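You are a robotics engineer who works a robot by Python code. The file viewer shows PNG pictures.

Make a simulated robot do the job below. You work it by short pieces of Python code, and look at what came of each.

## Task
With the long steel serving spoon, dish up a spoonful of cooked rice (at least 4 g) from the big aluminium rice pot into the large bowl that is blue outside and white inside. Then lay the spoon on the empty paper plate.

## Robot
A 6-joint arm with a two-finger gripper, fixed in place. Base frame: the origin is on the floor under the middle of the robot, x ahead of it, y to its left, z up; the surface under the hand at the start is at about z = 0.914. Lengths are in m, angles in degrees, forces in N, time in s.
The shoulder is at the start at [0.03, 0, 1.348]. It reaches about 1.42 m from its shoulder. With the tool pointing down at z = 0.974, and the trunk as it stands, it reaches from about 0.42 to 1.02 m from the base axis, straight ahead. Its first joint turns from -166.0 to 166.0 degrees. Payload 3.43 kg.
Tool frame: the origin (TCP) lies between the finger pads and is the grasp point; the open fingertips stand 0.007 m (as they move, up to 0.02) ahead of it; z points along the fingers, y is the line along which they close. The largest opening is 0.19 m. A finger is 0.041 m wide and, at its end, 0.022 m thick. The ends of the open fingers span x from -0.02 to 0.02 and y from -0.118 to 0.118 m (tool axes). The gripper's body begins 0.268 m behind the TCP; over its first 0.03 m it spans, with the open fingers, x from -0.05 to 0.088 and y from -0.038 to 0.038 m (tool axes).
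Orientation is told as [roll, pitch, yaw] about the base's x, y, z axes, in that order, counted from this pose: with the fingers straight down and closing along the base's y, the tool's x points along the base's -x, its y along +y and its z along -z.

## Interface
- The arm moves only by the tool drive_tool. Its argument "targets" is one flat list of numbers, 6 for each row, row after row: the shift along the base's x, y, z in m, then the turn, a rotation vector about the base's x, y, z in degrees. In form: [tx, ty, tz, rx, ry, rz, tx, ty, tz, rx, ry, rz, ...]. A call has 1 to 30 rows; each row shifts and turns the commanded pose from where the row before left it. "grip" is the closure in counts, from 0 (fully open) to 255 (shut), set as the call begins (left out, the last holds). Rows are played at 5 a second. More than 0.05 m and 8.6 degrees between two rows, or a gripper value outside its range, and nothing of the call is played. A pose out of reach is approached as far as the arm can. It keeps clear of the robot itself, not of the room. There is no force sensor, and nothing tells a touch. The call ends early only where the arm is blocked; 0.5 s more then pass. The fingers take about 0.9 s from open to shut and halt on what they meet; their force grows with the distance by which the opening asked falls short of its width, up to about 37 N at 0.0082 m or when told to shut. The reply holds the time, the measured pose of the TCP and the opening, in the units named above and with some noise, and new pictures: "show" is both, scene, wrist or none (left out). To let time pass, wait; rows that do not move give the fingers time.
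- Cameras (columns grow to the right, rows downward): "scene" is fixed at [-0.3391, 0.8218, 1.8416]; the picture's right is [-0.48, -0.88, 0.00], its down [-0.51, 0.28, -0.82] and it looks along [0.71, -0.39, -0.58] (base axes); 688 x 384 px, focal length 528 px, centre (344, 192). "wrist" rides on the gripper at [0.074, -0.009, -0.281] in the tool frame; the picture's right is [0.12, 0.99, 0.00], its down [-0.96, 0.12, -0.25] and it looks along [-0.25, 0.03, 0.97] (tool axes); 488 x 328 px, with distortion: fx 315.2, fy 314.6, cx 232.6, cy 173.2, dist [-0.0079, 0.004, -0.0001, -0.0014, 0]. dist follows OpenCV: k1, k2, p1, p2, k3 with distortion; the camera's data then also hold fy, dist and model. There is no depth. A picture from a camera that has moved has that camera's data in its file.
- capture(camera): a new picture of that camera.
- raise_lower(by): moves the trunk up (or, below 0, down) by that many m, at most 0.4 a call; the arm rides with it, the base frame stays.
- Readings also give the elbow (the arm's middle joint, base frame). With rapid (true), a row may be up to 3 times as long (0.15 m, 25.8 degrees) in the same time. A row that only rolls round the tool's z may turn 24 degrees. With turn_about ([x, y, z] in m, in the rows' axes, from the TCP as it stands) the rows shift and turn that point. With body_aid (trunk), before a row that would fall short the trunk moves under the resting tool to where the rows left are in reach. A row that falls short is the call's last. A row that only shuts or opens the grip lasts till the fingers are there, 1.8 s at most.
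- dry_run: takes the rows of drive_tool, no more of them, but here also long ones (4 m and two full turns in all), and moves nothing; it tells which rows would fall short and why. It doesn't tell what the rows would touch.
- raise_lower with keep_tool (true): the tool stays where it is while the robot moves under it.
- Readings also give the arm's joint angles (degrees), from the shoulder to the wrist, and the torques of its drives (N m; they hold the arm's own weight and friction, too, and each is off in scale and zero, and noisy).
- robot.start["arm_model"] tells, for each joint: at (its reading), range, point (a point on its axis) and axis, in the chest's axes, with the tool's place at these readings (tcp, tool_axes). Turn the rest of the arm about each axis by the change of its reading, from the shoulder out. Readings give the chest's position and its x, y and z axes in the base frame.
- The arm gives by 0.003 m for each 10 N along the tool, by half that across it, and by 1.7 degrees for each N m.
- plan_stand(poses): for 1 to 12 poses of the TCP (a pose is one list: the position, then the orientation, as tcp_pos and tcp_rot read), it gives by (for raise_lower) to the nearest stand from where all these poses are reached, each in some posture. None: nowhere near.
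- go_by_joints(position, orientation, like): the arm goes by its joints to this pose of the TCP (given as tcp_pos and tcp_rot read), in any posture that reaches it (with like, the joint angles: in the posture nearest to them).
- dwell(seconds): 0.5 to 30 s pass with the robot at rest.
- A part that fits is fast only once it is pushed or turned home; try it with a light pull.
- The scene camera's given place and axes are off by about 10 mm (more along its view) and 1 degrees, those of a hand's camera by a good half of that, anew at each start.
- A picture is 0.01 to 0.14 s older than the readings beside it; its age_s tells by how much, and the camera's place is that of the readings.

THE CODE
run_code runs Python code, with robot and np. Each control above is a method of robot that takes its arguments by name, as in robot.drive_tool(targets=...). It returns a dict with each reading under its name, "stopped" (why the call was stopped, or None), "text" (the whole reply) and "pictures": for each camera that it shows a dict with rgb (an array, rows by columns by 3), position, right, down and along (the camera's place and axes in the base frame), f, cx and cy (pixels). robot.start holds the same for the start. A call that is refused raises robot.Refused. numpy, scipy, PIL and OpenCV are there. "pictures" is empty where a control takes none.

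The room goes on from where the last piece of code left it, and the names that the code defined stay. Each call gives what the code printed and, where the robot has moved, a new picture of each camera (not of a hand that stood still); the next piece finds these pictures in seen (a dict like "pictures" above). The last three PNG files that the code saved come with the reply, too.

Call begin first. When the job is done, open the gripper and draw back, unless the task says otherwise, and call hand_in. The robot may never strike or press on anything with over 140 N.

Request:
begin()

```text
The code runs in /workdir/runs/start0.
time: 0.0
tcp_pos: [0.5213, 0.5718, 1.2233]
tcp_rot: [0.1, -0.1, 0.0]
opening: 0.19
joint angles: [-49.4, 33.4, 0.0, 84.1, 0.0, 62.4, 49.4]
joint torques: [0.15, -56.36, -3.54, -13.5, -0.63, 0.44, -0.78]
elbow: [0.2579, 0.2679, 1.799]
trunk travel left (down, up): [-0.325, 0.115]
chest position: [0.0009, 0.0007, 1.3473]
chest axes: [[1.0, -0.0002, -0.0006], [0.0002, 1.0, -0.0001], [0.0006, 0.0001, 1.0]]
at 0 s; pictures: scene, wrist
```

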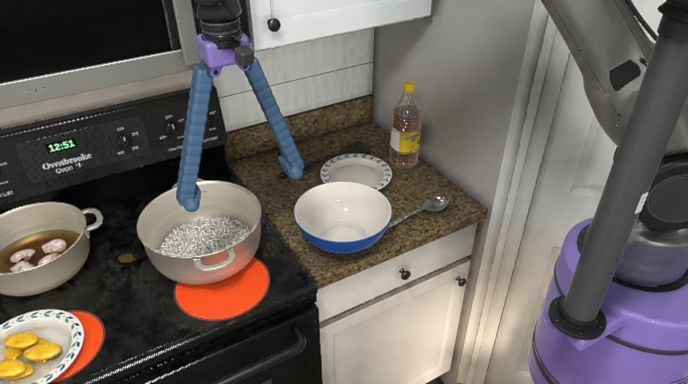

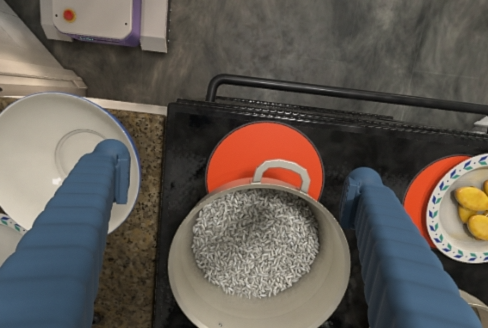

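```python
import cv2, json
from PIL import Image
s=robot.start
for k,v in s.items():
    if k!='pictures': print(k, v)
for c,p in s['pictures'].items():
    print(c,{k:v for k,v in p.items() if k!='rgb'})
im=s['pictures']['scene']['rgb']
Image.fromarray(im[70:330,120:510]).resize((1560,1040),Image.LANCZOS).save('a.png')
im=s['pictures']['wrist']['rgb']
Image.fromarray(im).resize((1464,984),Image.LANCZOS).save('b.png')
```

```text
stopped None
text time: 0.0
tcp_pos: [0.5213, 0.5718, 1.2233]
tcp_rot: [0.1, -0.1, 0.0]
opening: 0.19
joint angles: [-49.4, 33.4, 0.0, 84.1, 0.0, 62.4, 49.4]
joint torques: [0.15, -56.36, -3.54, -13.5, -0.63, 0.44, -0.78]
elbow: [0.2579, 0.2679, 1.799]
trunk travel left (down, up): [-0.325, 0.115]
chest position: [0.0009, 0.0007, 1.3473]
chest axes: [[1.0, -0.0002, -0.0006], [0.0002, 1.0, -0.0001], [0.0006, 0.0001, 1.0]]
time 0.0
tcp_pos [0.5213, 0.5718, 1.2233]
tcp_rot [0.1, -0.1, 0.0]
opening 0.19
joint angles [-49.4, 33.4, 0.0, 84.1, 0.0, 62.4, 49.4]
joint torques [0.15, -56.36, -3.54, -13.5, -0.63, 0.44, -0.78]
elbow [0.2579, 0.2679, 1.799]
trunk travel left (down, up) [-0.325, 0.115]
chest position [0.0009, 0.0007, 1.3473]
chest axes [[1.0, -0.0002, -0.0006], [0.0002, 1.0, -0.0001], [0.0006, 0.0001, 1.0]]
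arm_model {'at': [-49.38, 33.44, 0.0, 84.13, -0.01, 62.43, 49.38], 'range': [[-164.0, 164.0], [-84.0, 118.0], [0.0, 0.0], [2.0, 147.0], [-164.0, 164.0], [-115.0, 115.0], [-172.0, 172.0]], 'point': [[0.0292, -0.0001, -0.1765], [0.0291, -0.0002, 0.0015], [0.0904, 0.0713, 0.1443], [0.2578, 0.2667, 0.4526], [0.3508, 0.3751, 0.4288], [0.5196, 0.5718, 0.2936], [0.5196, 0.5718, 0.2236]], 'axis': [[0.0006, 0.0001, -1.0], [-0.759, 0.651, -0.0004], [0.0, 0.0, 0.0], [-0.759, 0.651, -0.0004], [0.5774, 0.6729, -0.4624], [-0.7591, 0.651, -0.0005], [0.0007, 0.0001, -1.0]], 'slides': [False, False, False, False, False, False, False], 'tcp': [0.5199, 0.5719, -0.1214], 'tool_axes': [[-1.0, 0.0, -0.0007], [0.0, 1.0, 0.0001], [0.0007, 0.0001, -1.0]]}
scene {'position': array([-0.3391,  0.8218,  1.8416]), 'right': array([-0.4813, -0.8766,  0.    ]), 'down': array([-0.5074,  0.2786, -0.8155]), 'along': array([ 0.7148, -0.3925, -0.5788]), 'f': 527.5, 'cx': 344.0, 'cy': 192.0, 'age_s': 0.089}
wrist {'position': array([0.4466, 0.5637, 1.5048]), 'right': array([-1.183e-01,  9.930e-01, -5.000e-04]), 'down': array([0.9622, 0.1147, 0.2469]), 'along': array([ 0.2453,  0.0288, -0.969 ]), 'f': 315.2, 'cx': 232.6, 'cy': 173.2, 'fy': 314.6, 'dist': array([-0.0079,  0.004 , -0.0001, -0.0014,  0.    ]), 'model': 'radial', 'age_s': 0.022}
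at 0 s; pictures: a.png, b.png
```

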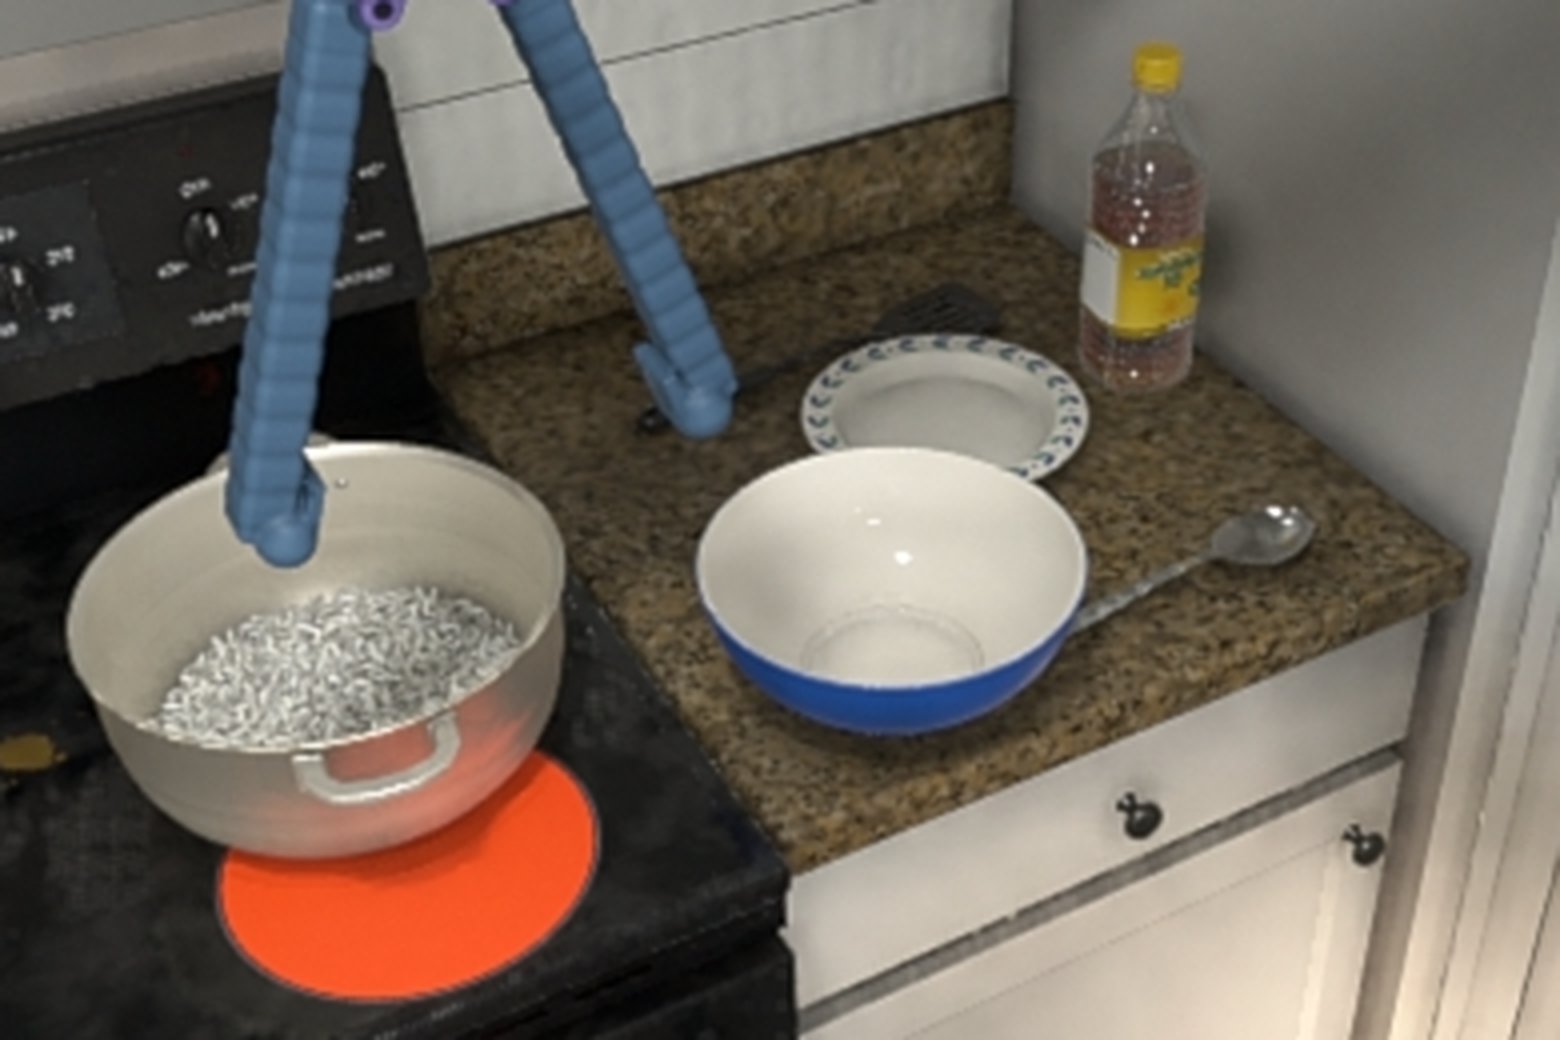

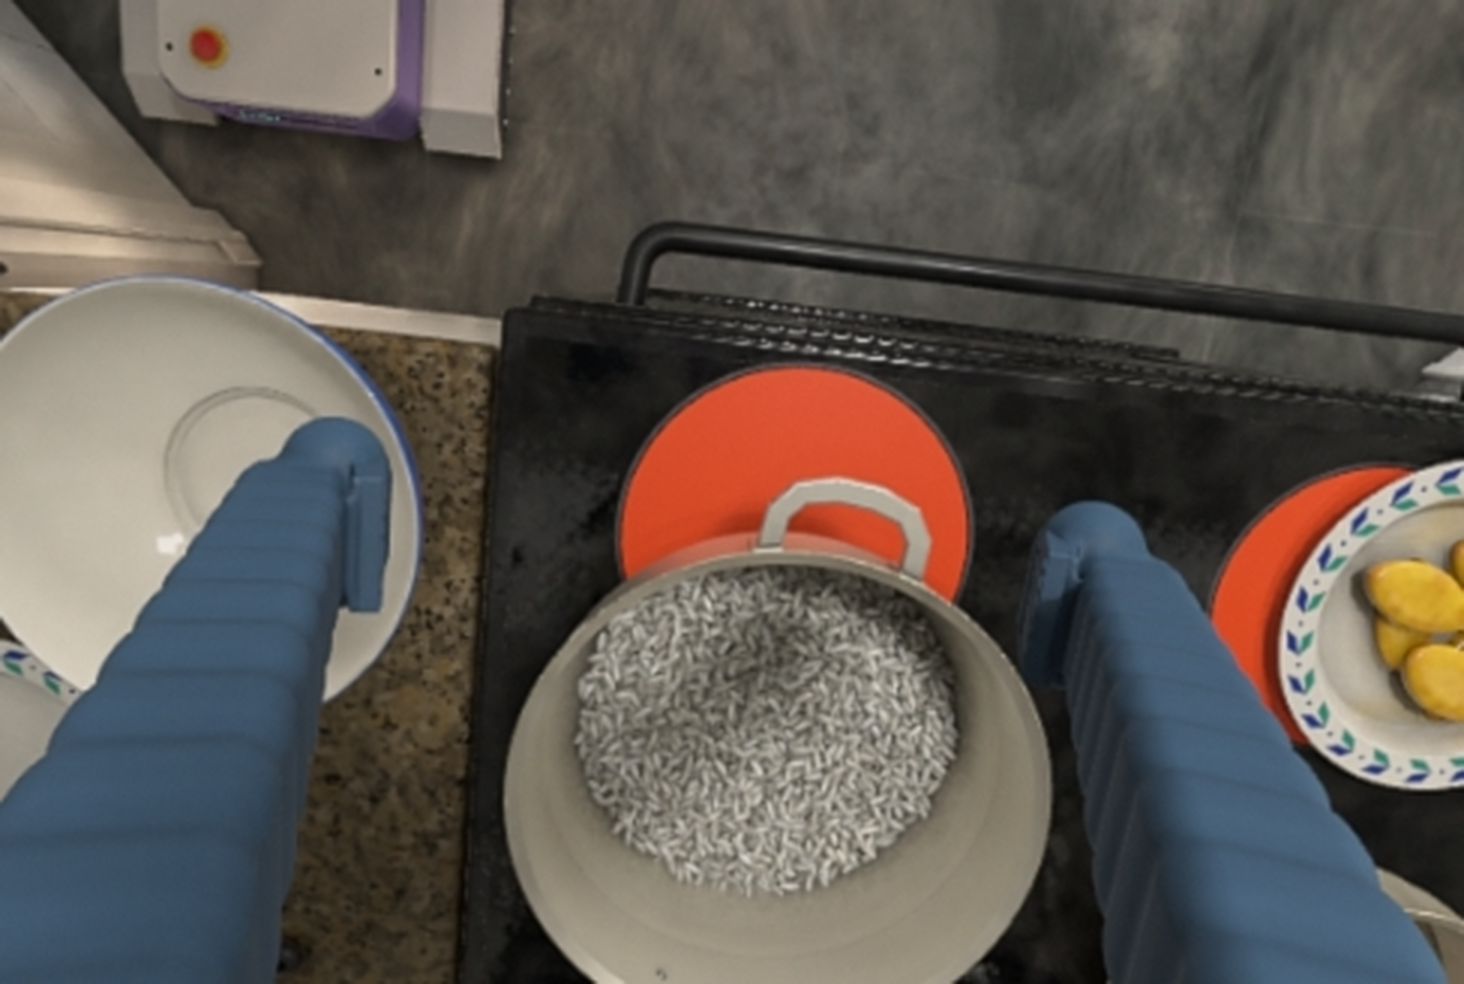

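```python
from scipy.spatial.transform import Rotation as Rot
R0=np.array([[-1,0,0],[0,1,0],[0,0,-1.]])
def Rof(rpy): return Rot.from_euler('xyz',rpy,degrees=True).as_matrix()@R0
def rpyof(R): return Rot.from_matrix(R@R0.T).as_euler('xyz',degrees=True)
def ray(p,u,v):
    if 'dist' in p:
        K=np.array([[p['f'],0,p['cx']],[0,p['fy'],p['cy']],[0,0,1]])
        x,y=cv2.undistortPoints(np.array([[[u,v]]],float),K,np.array(p['dist'],float))[0,0]
    else:
        x,y=(u-p['cx'])/p['f'],(v-p['cy'])/p['f']
    d=np.array(p['right'])*x+np.array(p['down'])*y+np.array(p['along'])
    return np.array(p['position']),d/np.linalg.norm(d)
def onz(p,u,v,z):
    o,d=ray(p,u,v); return o+d*(z-o[2])/d[2]
def proj(p,P):
    P=np.atleast_2d(np.array(P,float))-p['position']
    c=np.stack([P@p['right'],P@p['down'],P@p['along']],1)
    if 'dist' in p:
        K=np.array([[p['f'],0,p['cx']],[0,p['fy'],p['cy']],[0,0,1]])
        return cv2.projectPoints(c,np.zeros(3),np.zeros(3),K,np.array(p['dist'],float))[0][:,0]
    return np.stack([p['cx']+p['f']*c[:,0]/c[:,2],p['cy']+p['f']*c[:,1]/c[:,2]],1)
def tri(obs):
    A=np.zeros((3,3));b=np.zeros(3)
    rs=[ray(*o) for o in obs]
    for o,d in rs:
        M=np.eye(3)-np.outer(d,d);A+=M;b+=M@o
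    X=np.linalg.solve(A,b)
    return X,[float(np.linalg.norm(np.cross(X-o,d))) for o,d in rs]
np.set_printoptions(precision=4,suppress=True)
S0=s['pictures']['scene'];W0=s['pictures']['wrist']
def sc(x,y): return (120+(x+.5)/4-.5,70+(y+.5)/4-.5)
for n,(x,y) in dict(spoontip=(1312,520),spoonneck=(1210,555),handlevis=(1080,620),plate=(945,412),bottle=(1135,370),counterFR=(1465,555),counterFL=(790,860),counterBR=(1010,205),counterBL=(435,375)).items():
    print(n,onz(S0,*sc(x,y),0.914))
for n,(x,y) in dict(bl=(697,565),br=(1088,565),bt=(893,447),bb=(893,688)).items():
    print(n,onz(S0,*sc(x,y),1.01))
for n,(x,y) in dict(pl=(68,630),pr=(565,560),pt=(340,442),pb=(300,750)).items():
    print(n,onz(S0,*sc(x,y),1.04))
print(tri([(S0,*sc(341,483)),(W0,661/3,974/3)]))
print(tri([(S0,*sc(305,757)),(W0,912/3,570/3)]))
print(tri([(S0,*sc(443,720)),(W0,768/3,545/3)]))
```

```text
spoontip [ 0.6236 -0.0588  0.914 ]
spoonneck [0.6248 0.0331 0.914 ]
handlevis [0.607  0.1568 0.914 ]
plate [0.8822 0.1078 0.914 ]
bottle [ 0.8615 -0.0611  0.914 ]
counterFR [ 0.5355 -0.1296  0.914 ]
counterFL [0.4963 0.4378 0.914 ]
counterBR [ 1.1597 -0.1215  0.914 ]
counterBL [1.1321 0.4479 0.914 ]
bl [0.6763 0.4125 1.01  ]
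br [0.5543 0.1903 1.01  ]
bt [0.7345 0.2359 1.01  ]
bb [0.5085 0.3595 1.01  ]
pl [0.7627 0.7847 1.04  ]
pr [0.6842 0.4977 1.04  ]
pt [0.8815 0.5827 1.04  ]
pb [0.5911 0.6922 1.04  ]
(array([0.8488, 0.5913, 1.0282]), [0.002355925196021568, 0.002355925196021712])
(array([0.5775, 0.6907, 1.0444]), [0.0017756310735989116, 0.0017756310735986662])
(array([0.5725, 0.6146, 1.0436]), [0.0002639465654367604, 0.00026394656543677047])
at 0 s; pictures: none, as the robot has not moved
```

```python
cmdP=np.array(s['tcp_pos']); cmdR=Rof([0,0,0])
last=s
def rows_to(P,R,P0=None,Rs=None,step=0.03,ang=6,n=None):
    P0=cmdP if P0 is None else P0; Rs=cmdR if Rs is None else Rs
    d=np.array(P)-P0; rv=Rot.from_matrix(R@Rs.T).as_rotvec(degrees=True)
    if n is None: n=max(1,int(np.ceil(max(np.linalg.norm(d)/step,np.linalg.norm(rv)/ang)-1e-9)))
    return [list(d/n)+list(rv/n)]*n
def play(rows,grip=None,show='none',verbose=True):
    global cmdP,cmdR,last
    for i in range(0,len(rows),30):
        ch=rows[i:i+30]
        kw={}
        if grip is not None: kw['grip']=grip
        if show!='none' and i+30>=len(rows): kw['show']=show
        r=robot.drive_tool(targets=[float(x) for row in ch for x in row],**kw)
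        last=r
        if r['stopped']:
            print('STOPPED',r['text']); cmdP=np.array(r['tcp_pos']);cmdR=Rof(r['tcp_rot']); return r
        for row in ch:
            cmdP=cmdP+np.array(row[:3]); cmdR=Rot.from_rotvec(row[3:],degrees=True).as_matrix()@cmdR
    if verbose: print('t',r['time'],'P',r['tcp_pos'],'rot',r['tcp_rot'],'open',r['opening'],'| cmd',cmdP,rpyof(cmdR).round(1),'\n  q',r['joint angles'],'tq',r['joint torques'])
    return r
def move(P,R=None,grip=None,show='none',step=0.03,ang=6,n=None,verbose=True):
    R=cmdR if R is None else R
    return play(rows_to(P,R,step=step,ang=ang,n=n),grip,show,verbose)
def save(p,name,box=None,k=3):
    im=p['rgb'] if isinstance(p,dict) else p
    if box: im=im[box[1]:box[3],box[0]:box[2]]
    Image.fromarray(im).resize((int(im.shape[1]*k),int(im.shape[0]*k)),Image.LANCZOS).save(name)
r=move([0.55,0.35,1.2233],show='both'); W1=r['pictures']['wrist']; S1=r['pictures']['scene']
r=move([0.55,0.15,1.2233],show='both'); W2=r['pictures']['wrist']; S2=r['pictures']['scene']
save(W1,'a.png');save(W2,'b.png')
```

```text
t 2.9 P [0.5513, 0.3506, 1.2228] rot [0.1, -0.1, 0.0] open 0.19 | cmd [0.55   0.35   1.2233] [0. 0. 0.] 
  q [-34.0, 21.9, 0.0, 104.6, 0.0, 53.5, 34.0] tq [-0.65, -46.04, -4.53, -11.48, -0.44, 0.29, -0.65]
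t 4.8 P [0.5479, 0.1492, 1.2247] rot [0.6, 0.0, 0.1] open 0.19 | cmd [0.55   0.15   1.2233] [0. 0. 0.] 
  q [-15.8, 14.3, 0.0, 116.7, 0.6, 48.9, 15.4] tq [1.83, -35.53, -3.46, -12.92, -0.19, 0.28, -1.05]
at 5 s; pictures: scene, wrist, a.png, b.png
```

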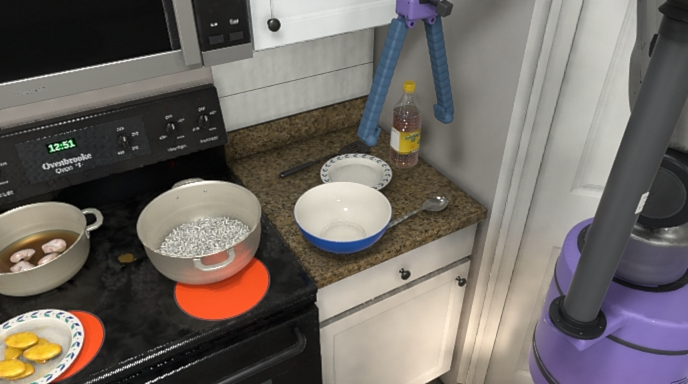

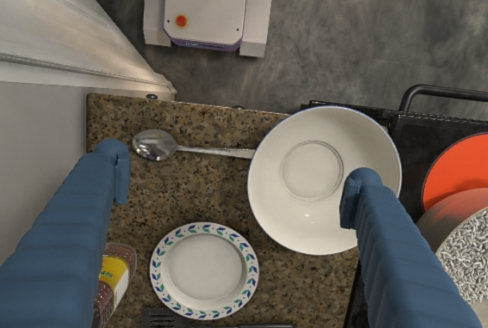

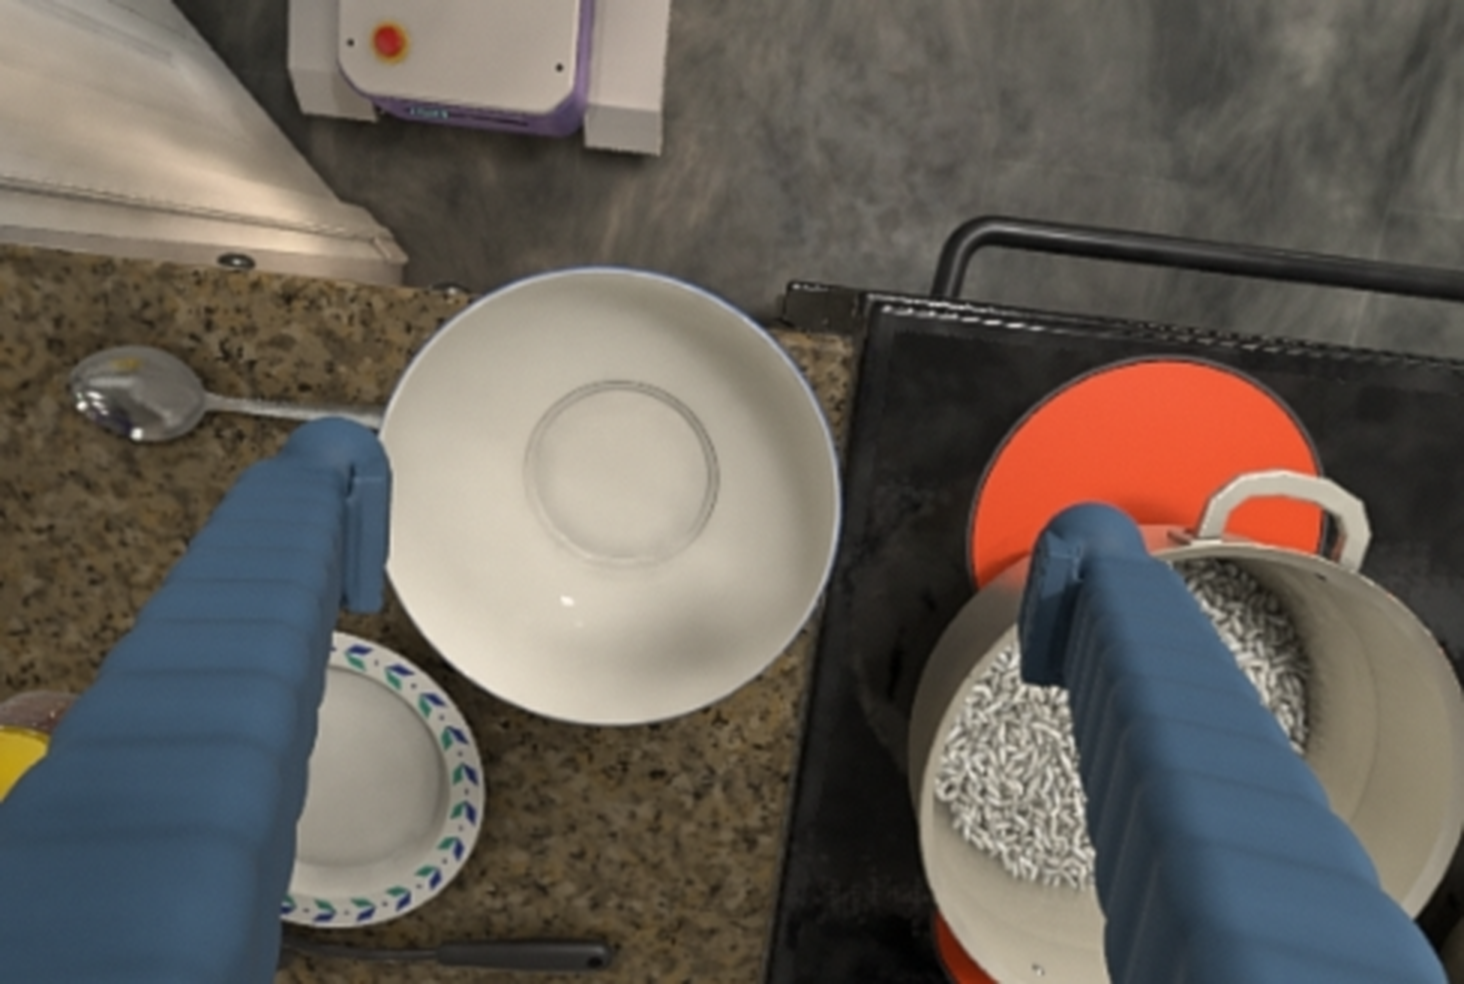

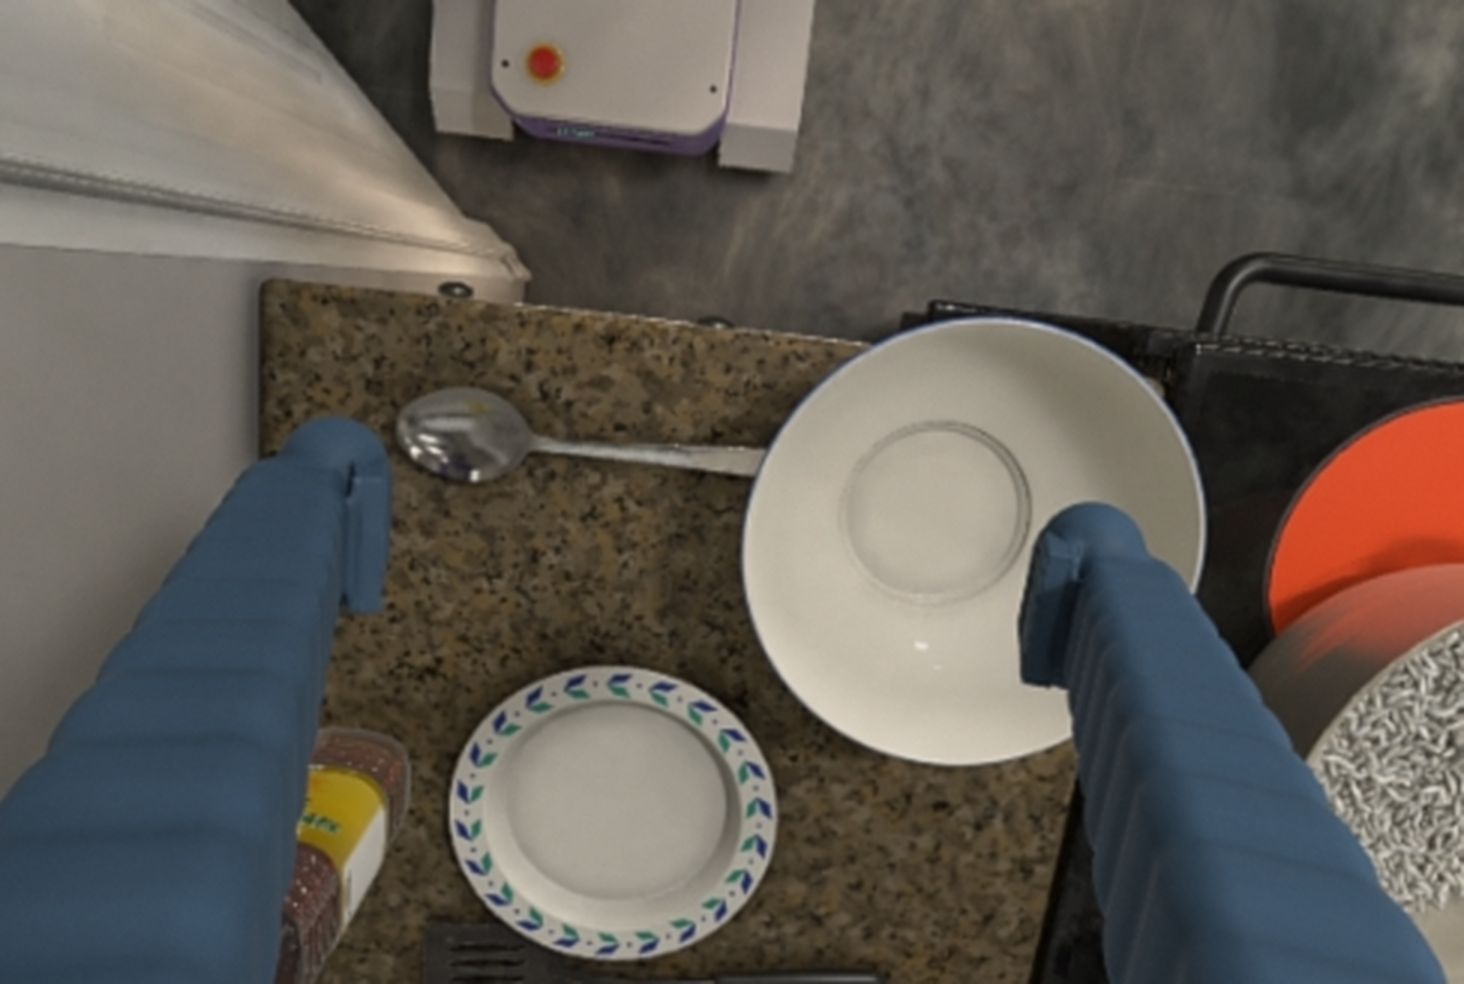

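```python
def ony(p,u,v,y):
    o,d=ray(p,u,v); return o+d*(y-o[1])/d[1]
def onx(p,u,v,x):
    o,d=ray(p,u,v); return o+d*(x-o[0])/d[0]
print('mw corner',ony(S2,252,57,0.447),'cab',ony(S2,256,50,0.447))
r=move([0.58,0.03,1.15],Rof([0,0,-90]),show='both',ang=8); W3=r['pictures']['wrist']; S3=r['pictures']['scene']
save(W3,'a.png')
save(S3,'b.png',(100,0,520,200),3.5)
```

```text
mw corner [0.7803 0.447  1.3955] cab [0.7479 0.447  1.4225]
t 8.3 P [0.58, 0.0297, 1.1517] rot [0.1, 0.0, -90.1] open 0.19 | cmd [0.58 0.03 1.15] [  0.   0. -90.] 
  q [-3.1, 20.0, 0.0, 119.8, 0.0, 40.1, 93.2] tq [1.71, -40.35, -4.24, -11.43, -0.21, 0.14, -0.71]
at 8 s; pictures: scene, wrist, a.png, b.png
```

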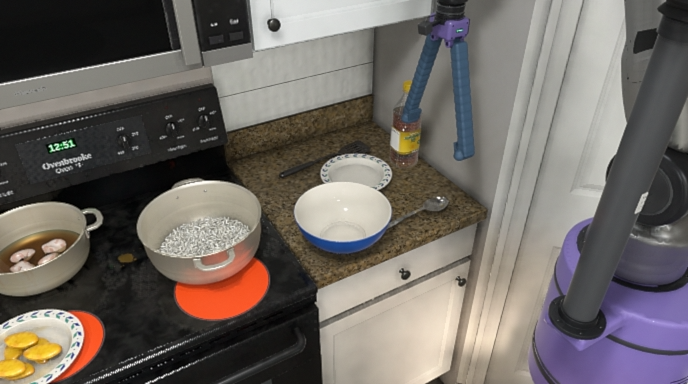

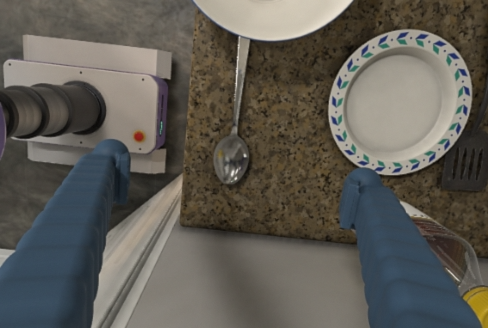

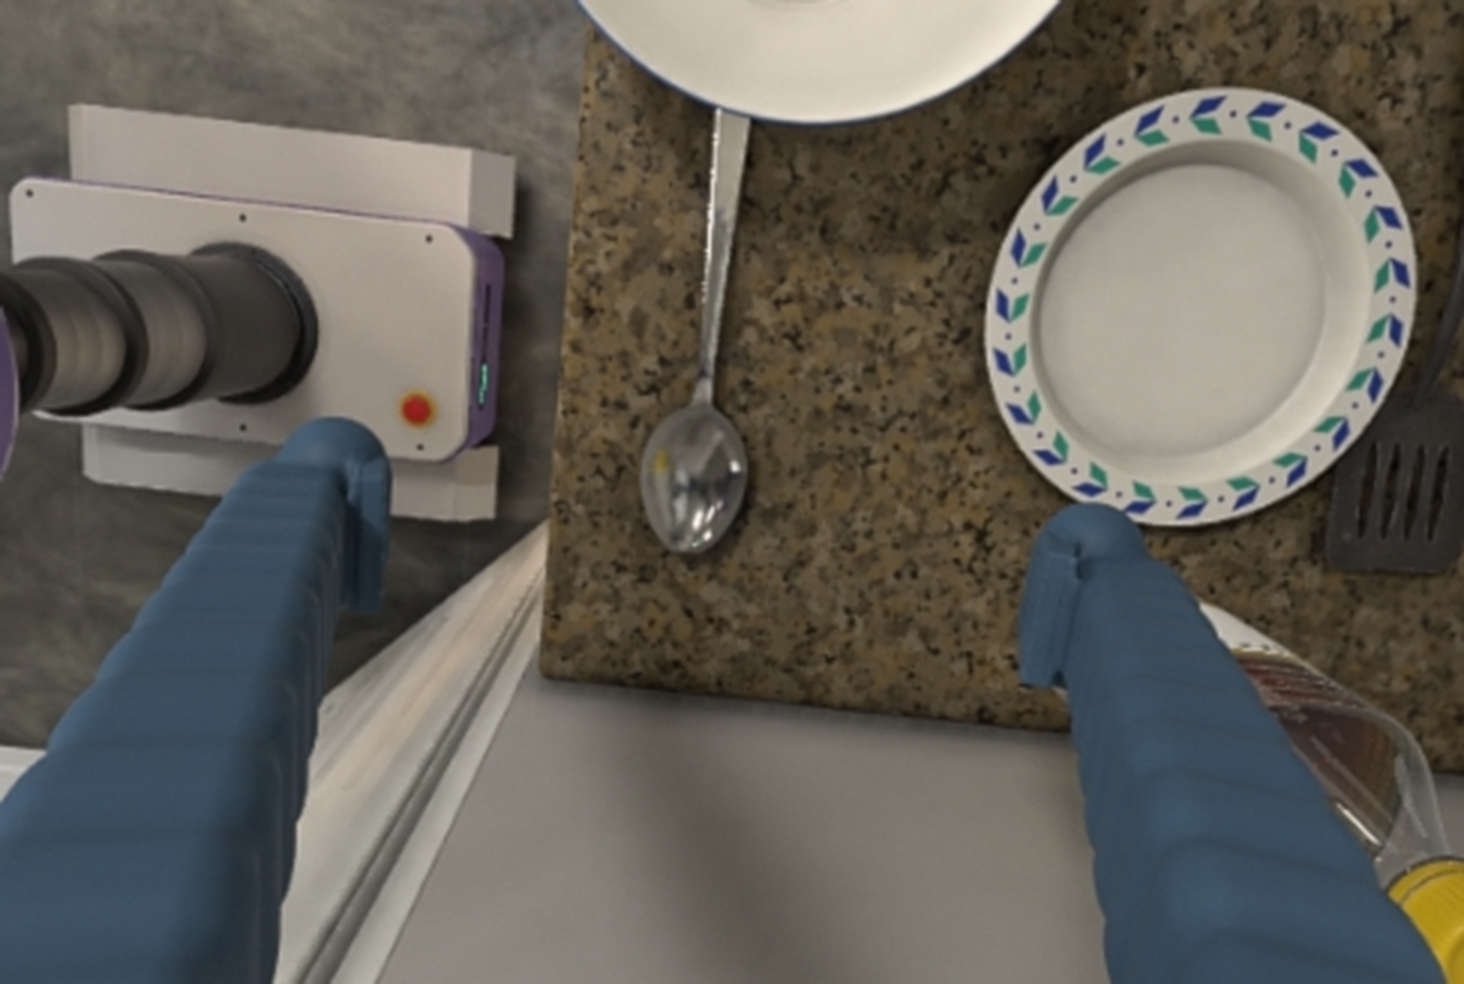

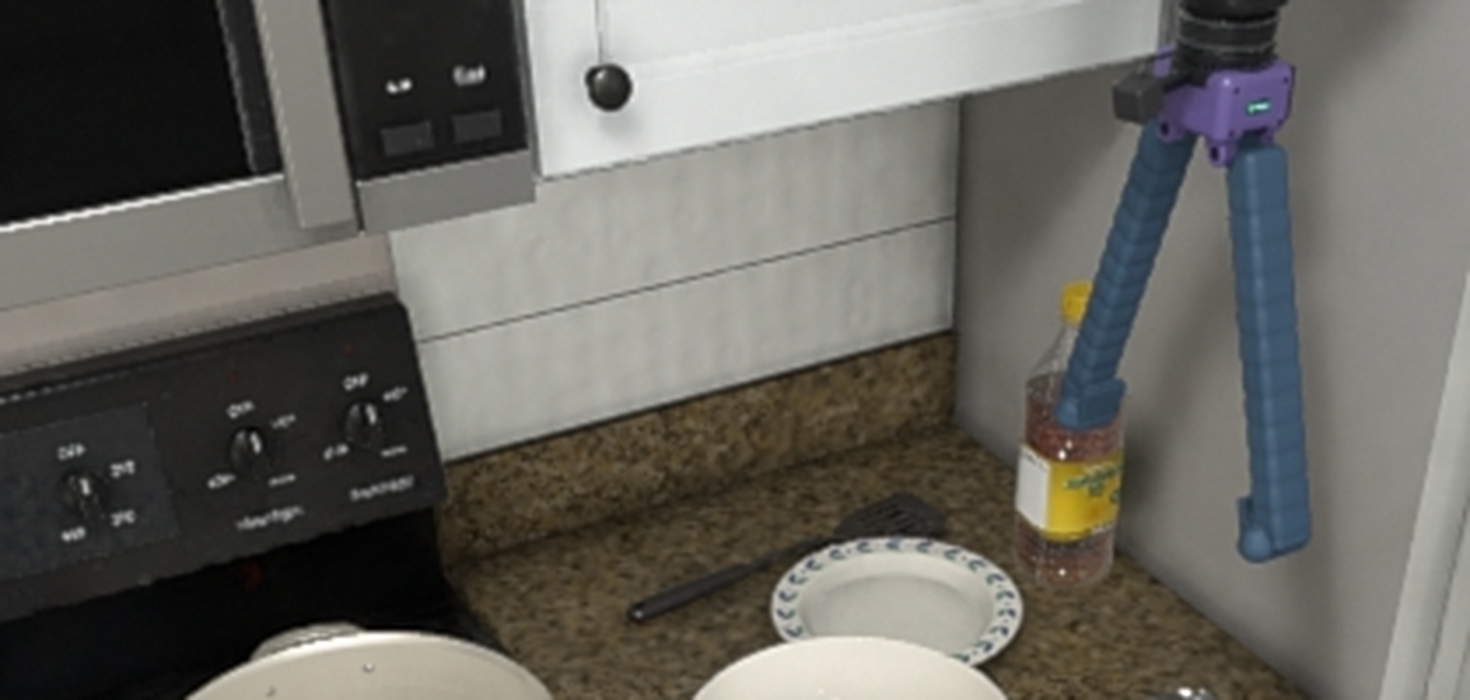

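```python
views=[]
def snap(tag=None):
    robot.dwell(seconds=0.5)
    r=robot.capture(camera='wrist')
    return r
r=snap(); print(r['text']); print(r.keys())
```

```text
taken
dict_keys(['stopped', 'text', 'taken', 'pictures'])
at 9 s; pictures: scene, wrist
```

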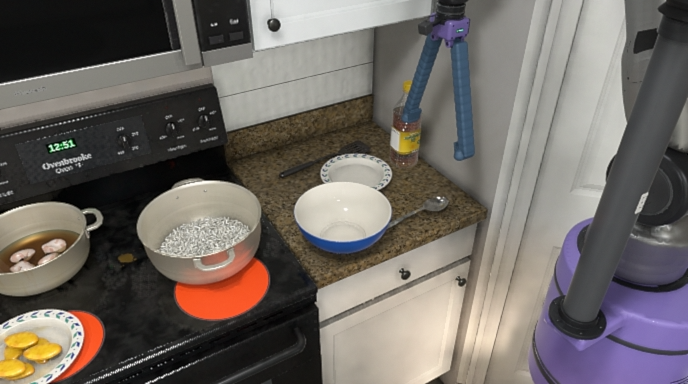

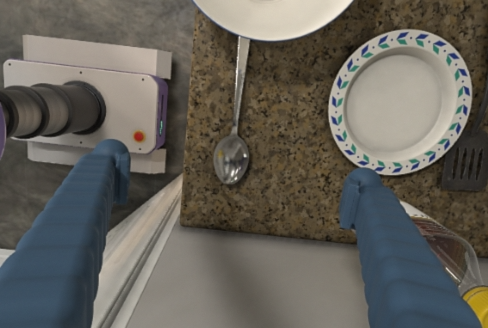

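```python
def snap():
    d=robot.dwell(seconds=0.5)
    w=robot.capture(camera='wrist')['pictures']['wrist']
    sc_=robot.capture(camera='scene')['pictures']['scene']
    return dict(w=w,s=sc_,P=np.array(d['tcp_pos']),R=Rof(d['tcp_rot']),cP=cmdP.copy(),cR=cmdR.copy(),op=d['opening'],q=d['joint angles'])
def Rv(v): return Rot.from_rotvec(v,degrees=True).as_matrix()
Ry=Rof([0,0,-90])
V=[snap()]
for P,R in [([0.60,0.10,1.00],Ry),([0.57,0.10,1.05],Rv([0,-22,0])@Ry),([0.60,0.09,1.02],Rv([14,0,0])@Ry),([0.60,0.07,1.10],Rof([0,0,-45])),([0.60,0.07,1.10],Rof([0,0,0]))]:
    move(P,R,ang=8); V.append(snap())
for i,v in enumerate(V[1:4]): save(v['w'],f'v{i}.png')
```

```text
t 11.0 P [0.5978, 0.1029, 0.9999] rot [-0.1, -0.2, -90.2] open 0.19 | cmd [0.6 0.1 1. ] [  0.   0. -90.] 
  q [-10.3, 34.7, 0.0, 121.2, -0.5, 24.2, 100.9] tq [1.68, -49.69, -5.86, -8.65, -0.42, 0.25, -0.24]
t 13.2 P [0.5816, 0.1015, 1.0289] rot [12.8, 0.0, -90.2] open 0.19 | cmd [0.57 0.1  1.05] [ 22.   0. -90.] 
  q [-12.4, 27.3, 0.0, 135.9, -31.5, 5.1, 133.7] tq [1.89, -42.56, -5.11, -9.0, -0.26, 0.13, -0.5]
t 15.8 P [0.6118, 0.089, 1.0007] rot [-9.2, 14.1, -90.2] open 0.19 | cmd [0.6  0.09 1.02] [  0.  14. -90.] 
  q [1.0, 40.1, 0.0, 111.1, 21.6, 40.6, 70.0] tq [0.19, -57.38, -4.67, -10.59, -0.38, 0.92, -0.63]
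t 18.0 P [0.6126, 0.0717, 1.0807] rot [-9.0, -0.3, -45.0] open 0.19 | cmd [0.6  0.07 1.1 ] [ -0.   0. -45.] 
  q [-10.7, 32.1, 0.0, 110.6, -7.5, 45.0, 61.4] tq [0.31, -49.18, -4.4, -10.47, -0.52, 0.58, -0.79]
t 20.1 P [0.6101, 0.0709, 1.0803] rot [-9.1, 0.2, 0.3] open 0.19 | cmd [0.6  0.07 1.1 ] [0. 0. 0.] 
  q [-13.2, 29.3, 0.0, 116.5, -14.6, 37.4, 24.8] tq [1.86, -47.31, -4.81, -11.11, -0.49, 0.12, -0.85]
at 21 s; pictures: scene, wrist, v0.png, v1.png, v2.png
```

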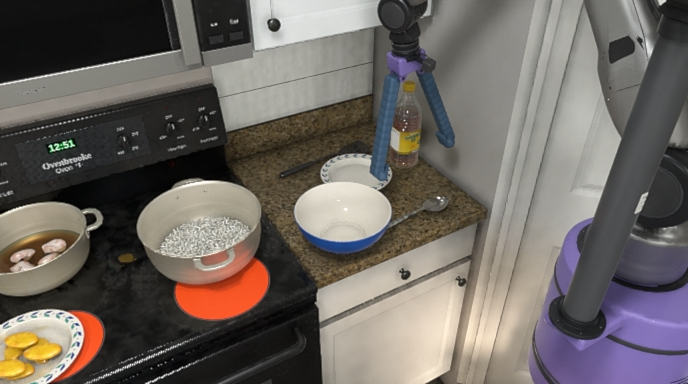

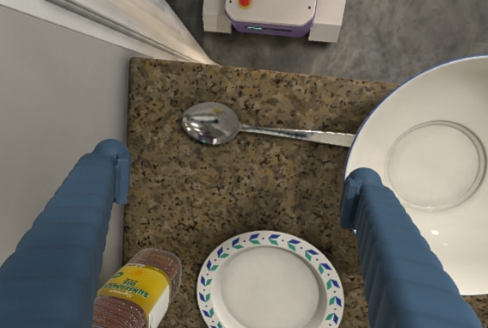

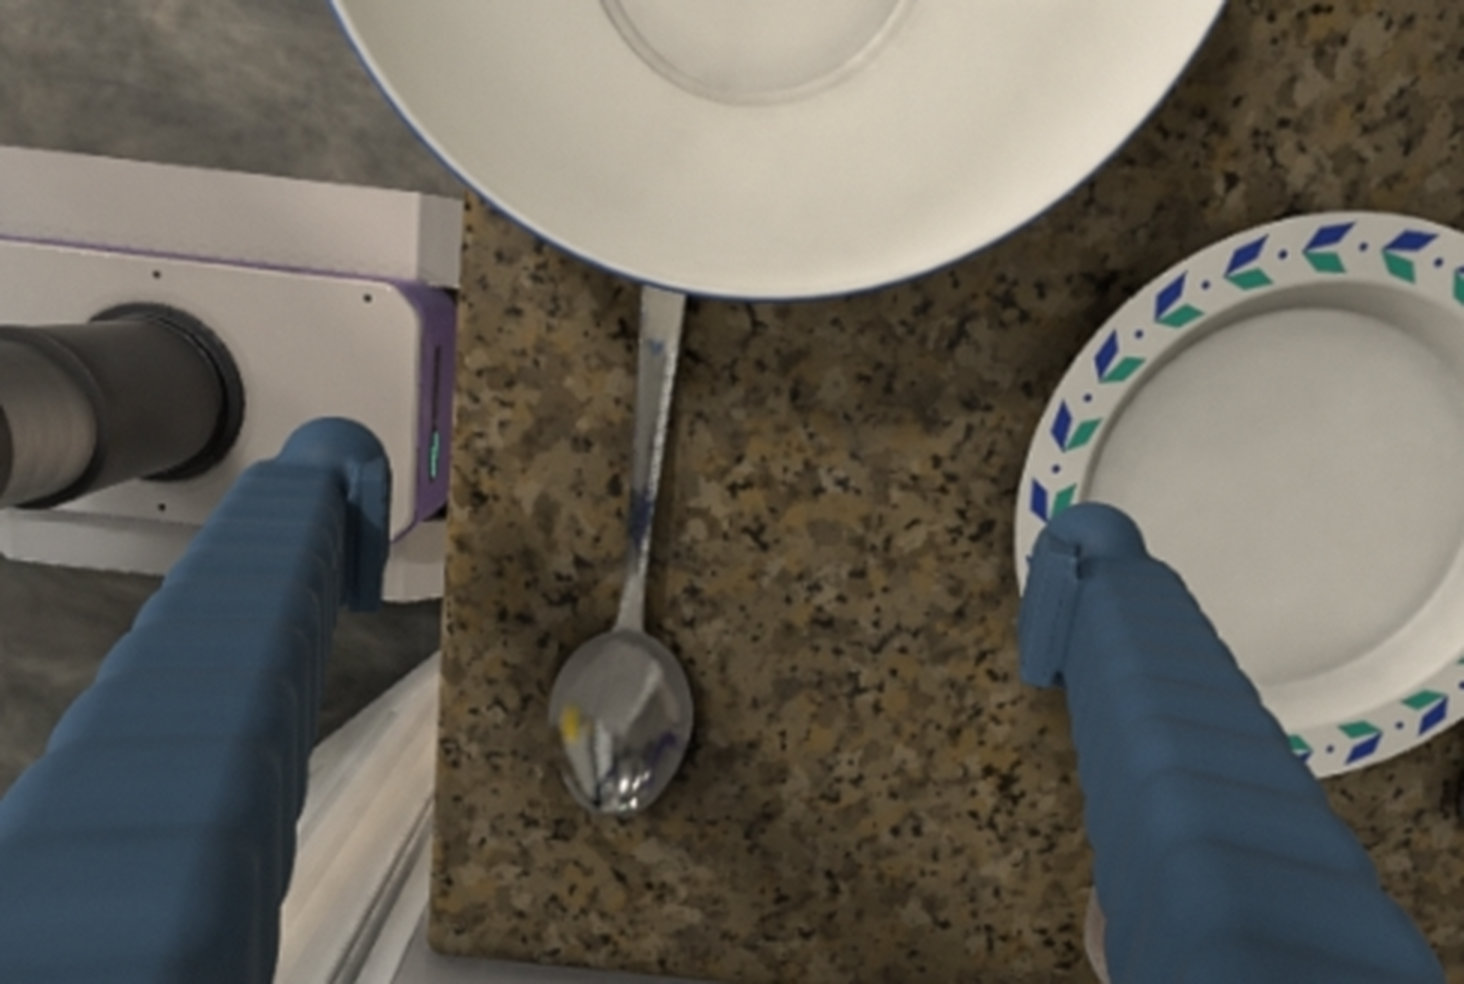

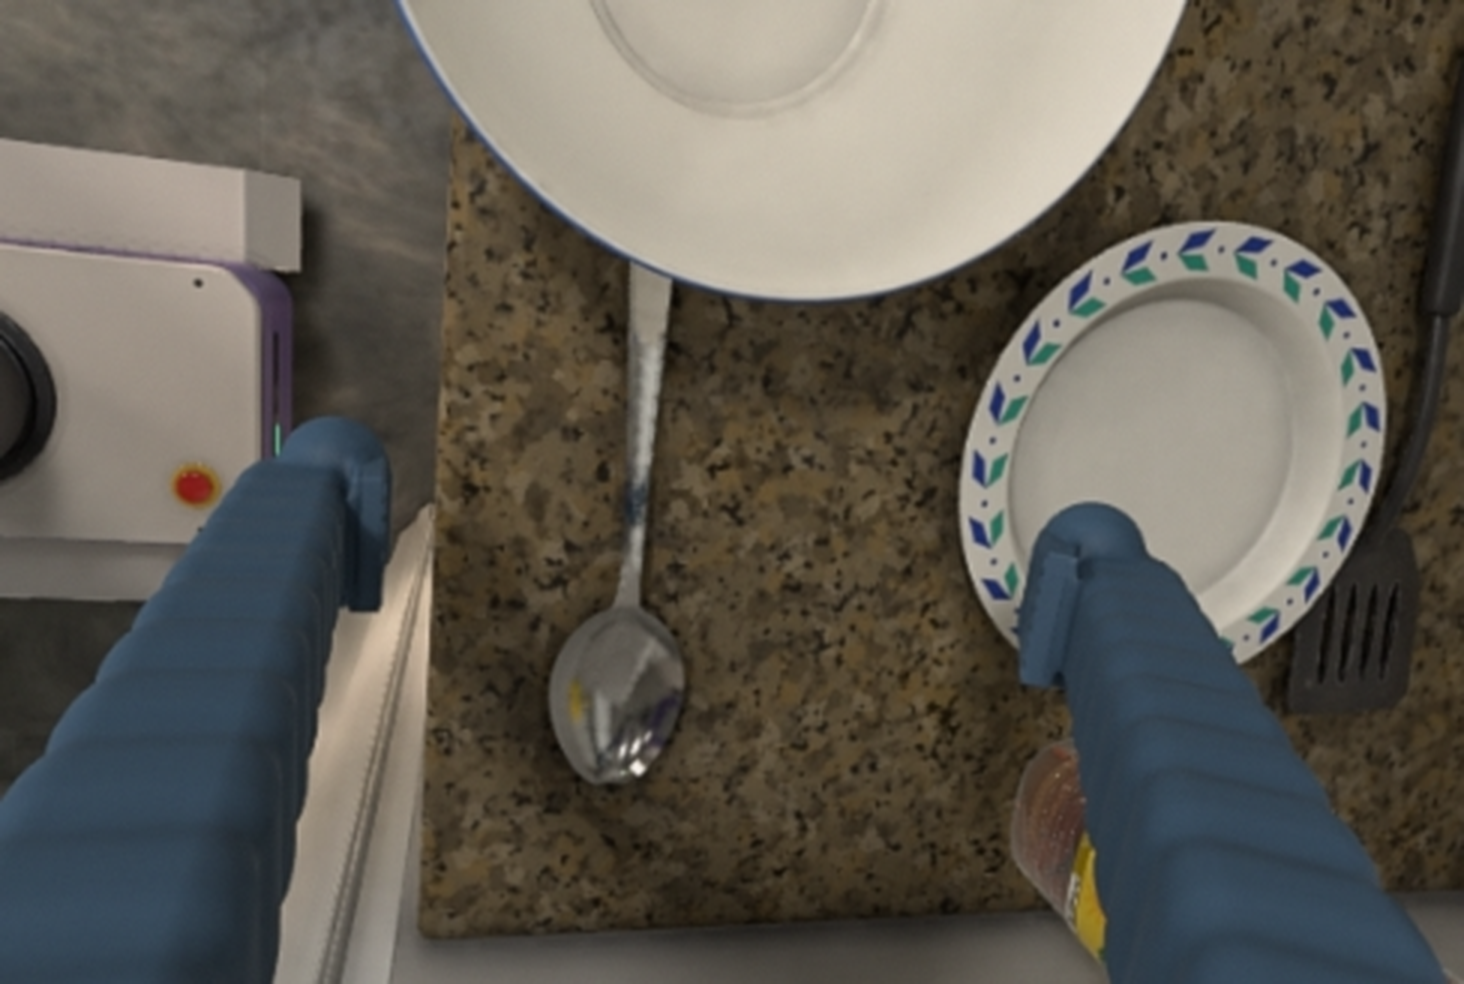

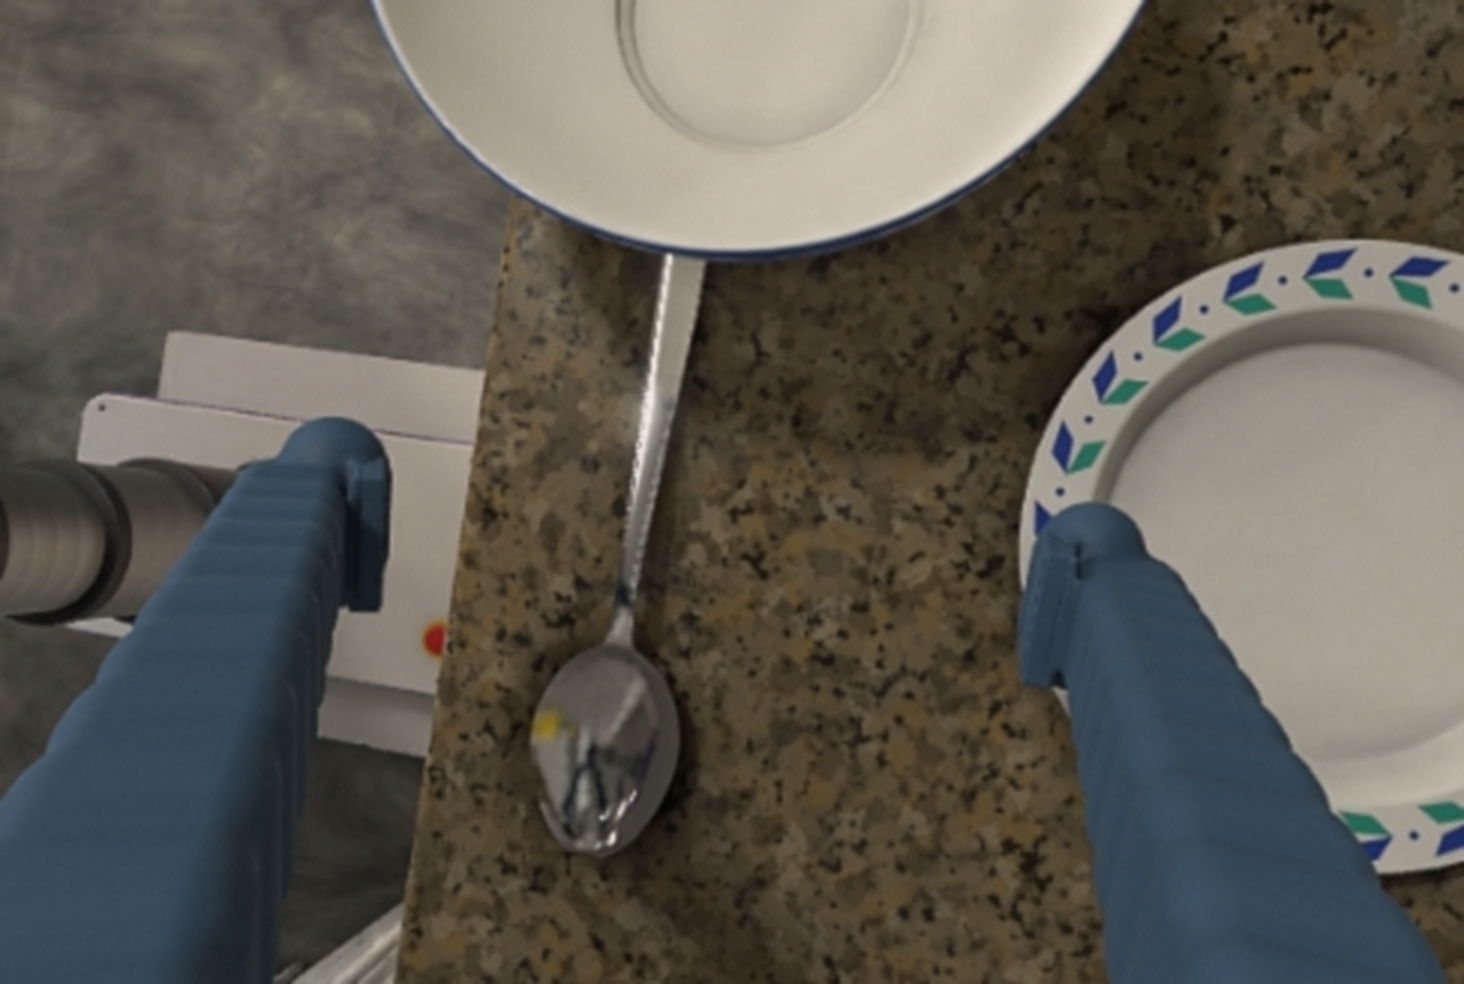

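```python
def play(rows,grip=None,show='none',verbose=True):
    global cmdP,cmdR,last,ok
    ok=True
    for i in range(0,len(rows),30):
        ch=rows[i:i+30]
        kw={}
        if grip is not None: kw['grip']=grip
        if show!='none' and i+30>=len(rows): kw['show']=show
        r=robot.drive_tool(targets=[float(x) for row in ch for x in row],**kw)
        last=r
        for row in ch:
            cmdP=cmdP+np.array(row[:3]); cmdR=Rot.from_rotvec(row[3:],degrees=True).as_matrix()@cmdR
        eP=np.linalg.norm(cmdP-r['tcp_pos']); eR=np.degrees(Rot.from_matrix(cmdR@Rof(r['tcp_rot']).T).magnitude())
        if r['stopped'] or eP>0.008 or eR>2 or 'short' in r['text']:
            print('DEVIATION',eP,eR,r['stopped'],r['text']); cmdP=np.array(r['tcp_pos']);cmdR=Rof(r['tcp_rot']); ok=False
            raise RuntimeError('move fell short')
    if verbose: print('t',r['time'],'P',r['tcp_pos'],'rot',r['tcp_rot'],'open',r['opening'],'| cmd',cmdP,rpyof(cmdR).round(1),'\n  q',r['joint angles'],'tq',r['joint torques'])
    return r
print(last['text'])
ds=[robot.dwell(seconds=0.5) for _ in range(4)]
for d in ds: print(d['tcp_pos'],d['tcp_rot'])
cmdP=np.mean([d['tcp_pos'] for d in ds],0); cmdR=Rof(np.mean([d['tcp_rot'] for d in ds],0))
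def camR(p): return np.stack([p['right'],p['down'],p['along']],1)
for v in V:
    print(v['R'].T@(v['w']['position']-v['P']), Rot.from_matrix(v['R'].T@camR(v['w'])).as_rotvec(degrees=True), v['P'])
```

```text
time: 20.1
tcp_pos: [0.6101, 0.0709, 1.0803]
tcp_rot: [-9.1, 0.2, 0.3]
opening: 0.19
joint angles: [-13.2, 29.3, 0.0, 116.5, -14.6, 37.4, 24.8]
joint torques: [1.86, -47.31, -4.81, -11.11, -0.49, 0.12, -0.85]
elbow: [0.3403, 0.0744, 1.8216]
joints allow a turn about the tool's z of: [140.0, -190.0]
trunk travel left (down, up): [-0.325, 0.115]
chest position: [0.0007, -0.0001, 1.3467]
chest axes: [[1.0, 0.0, -0.0006], [0.0, 1.0, 0.0], [0.0006, 0.0, 1.0]]
[0.6102, 0.071, 1.08] [-9.2, 0.4, 0.1]
[0.6102, 0.071, 1.08] [-9.2, 0.4, 0.1]
[0.6103, 0.071, 1.08] [-9.2, 0.4, 0.1]
[0.6102, 0.071, 1.08] [-9.2, 0.4, 0.1]
[ 0.0749 -0.0096 -0.2818] [-11.8224 -10.2756  82.6797] [0.58   0.0298 1.1517]
[ 0.0728 -0.0088 -0.2818] [-11.7702 -10.3621  82.6413] [0.598  0.1031 0.9999]
[ 0.0728 -0.0103 -0.2814] [-11.6482 -10.4538  82.7469] [0.5819 0.1016 1.0287]
[ 0.0757 -0.0091 -0.2797] [-11.6958 -10.4933  82.618 ] [0.6122 0.0894 1.0006]
[ 0.0751 -0.0096 -0.2812] [-11.6888 -10.3286  82.6499] [0.6127 0.0712 1.0806]
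[ 0.0736 -0.0093 -0.2816] [-11.803  -10.3994  82.847 ] [0.6103 0.0711 1.0799]
at 23 s; pictures: scene, wrist
```

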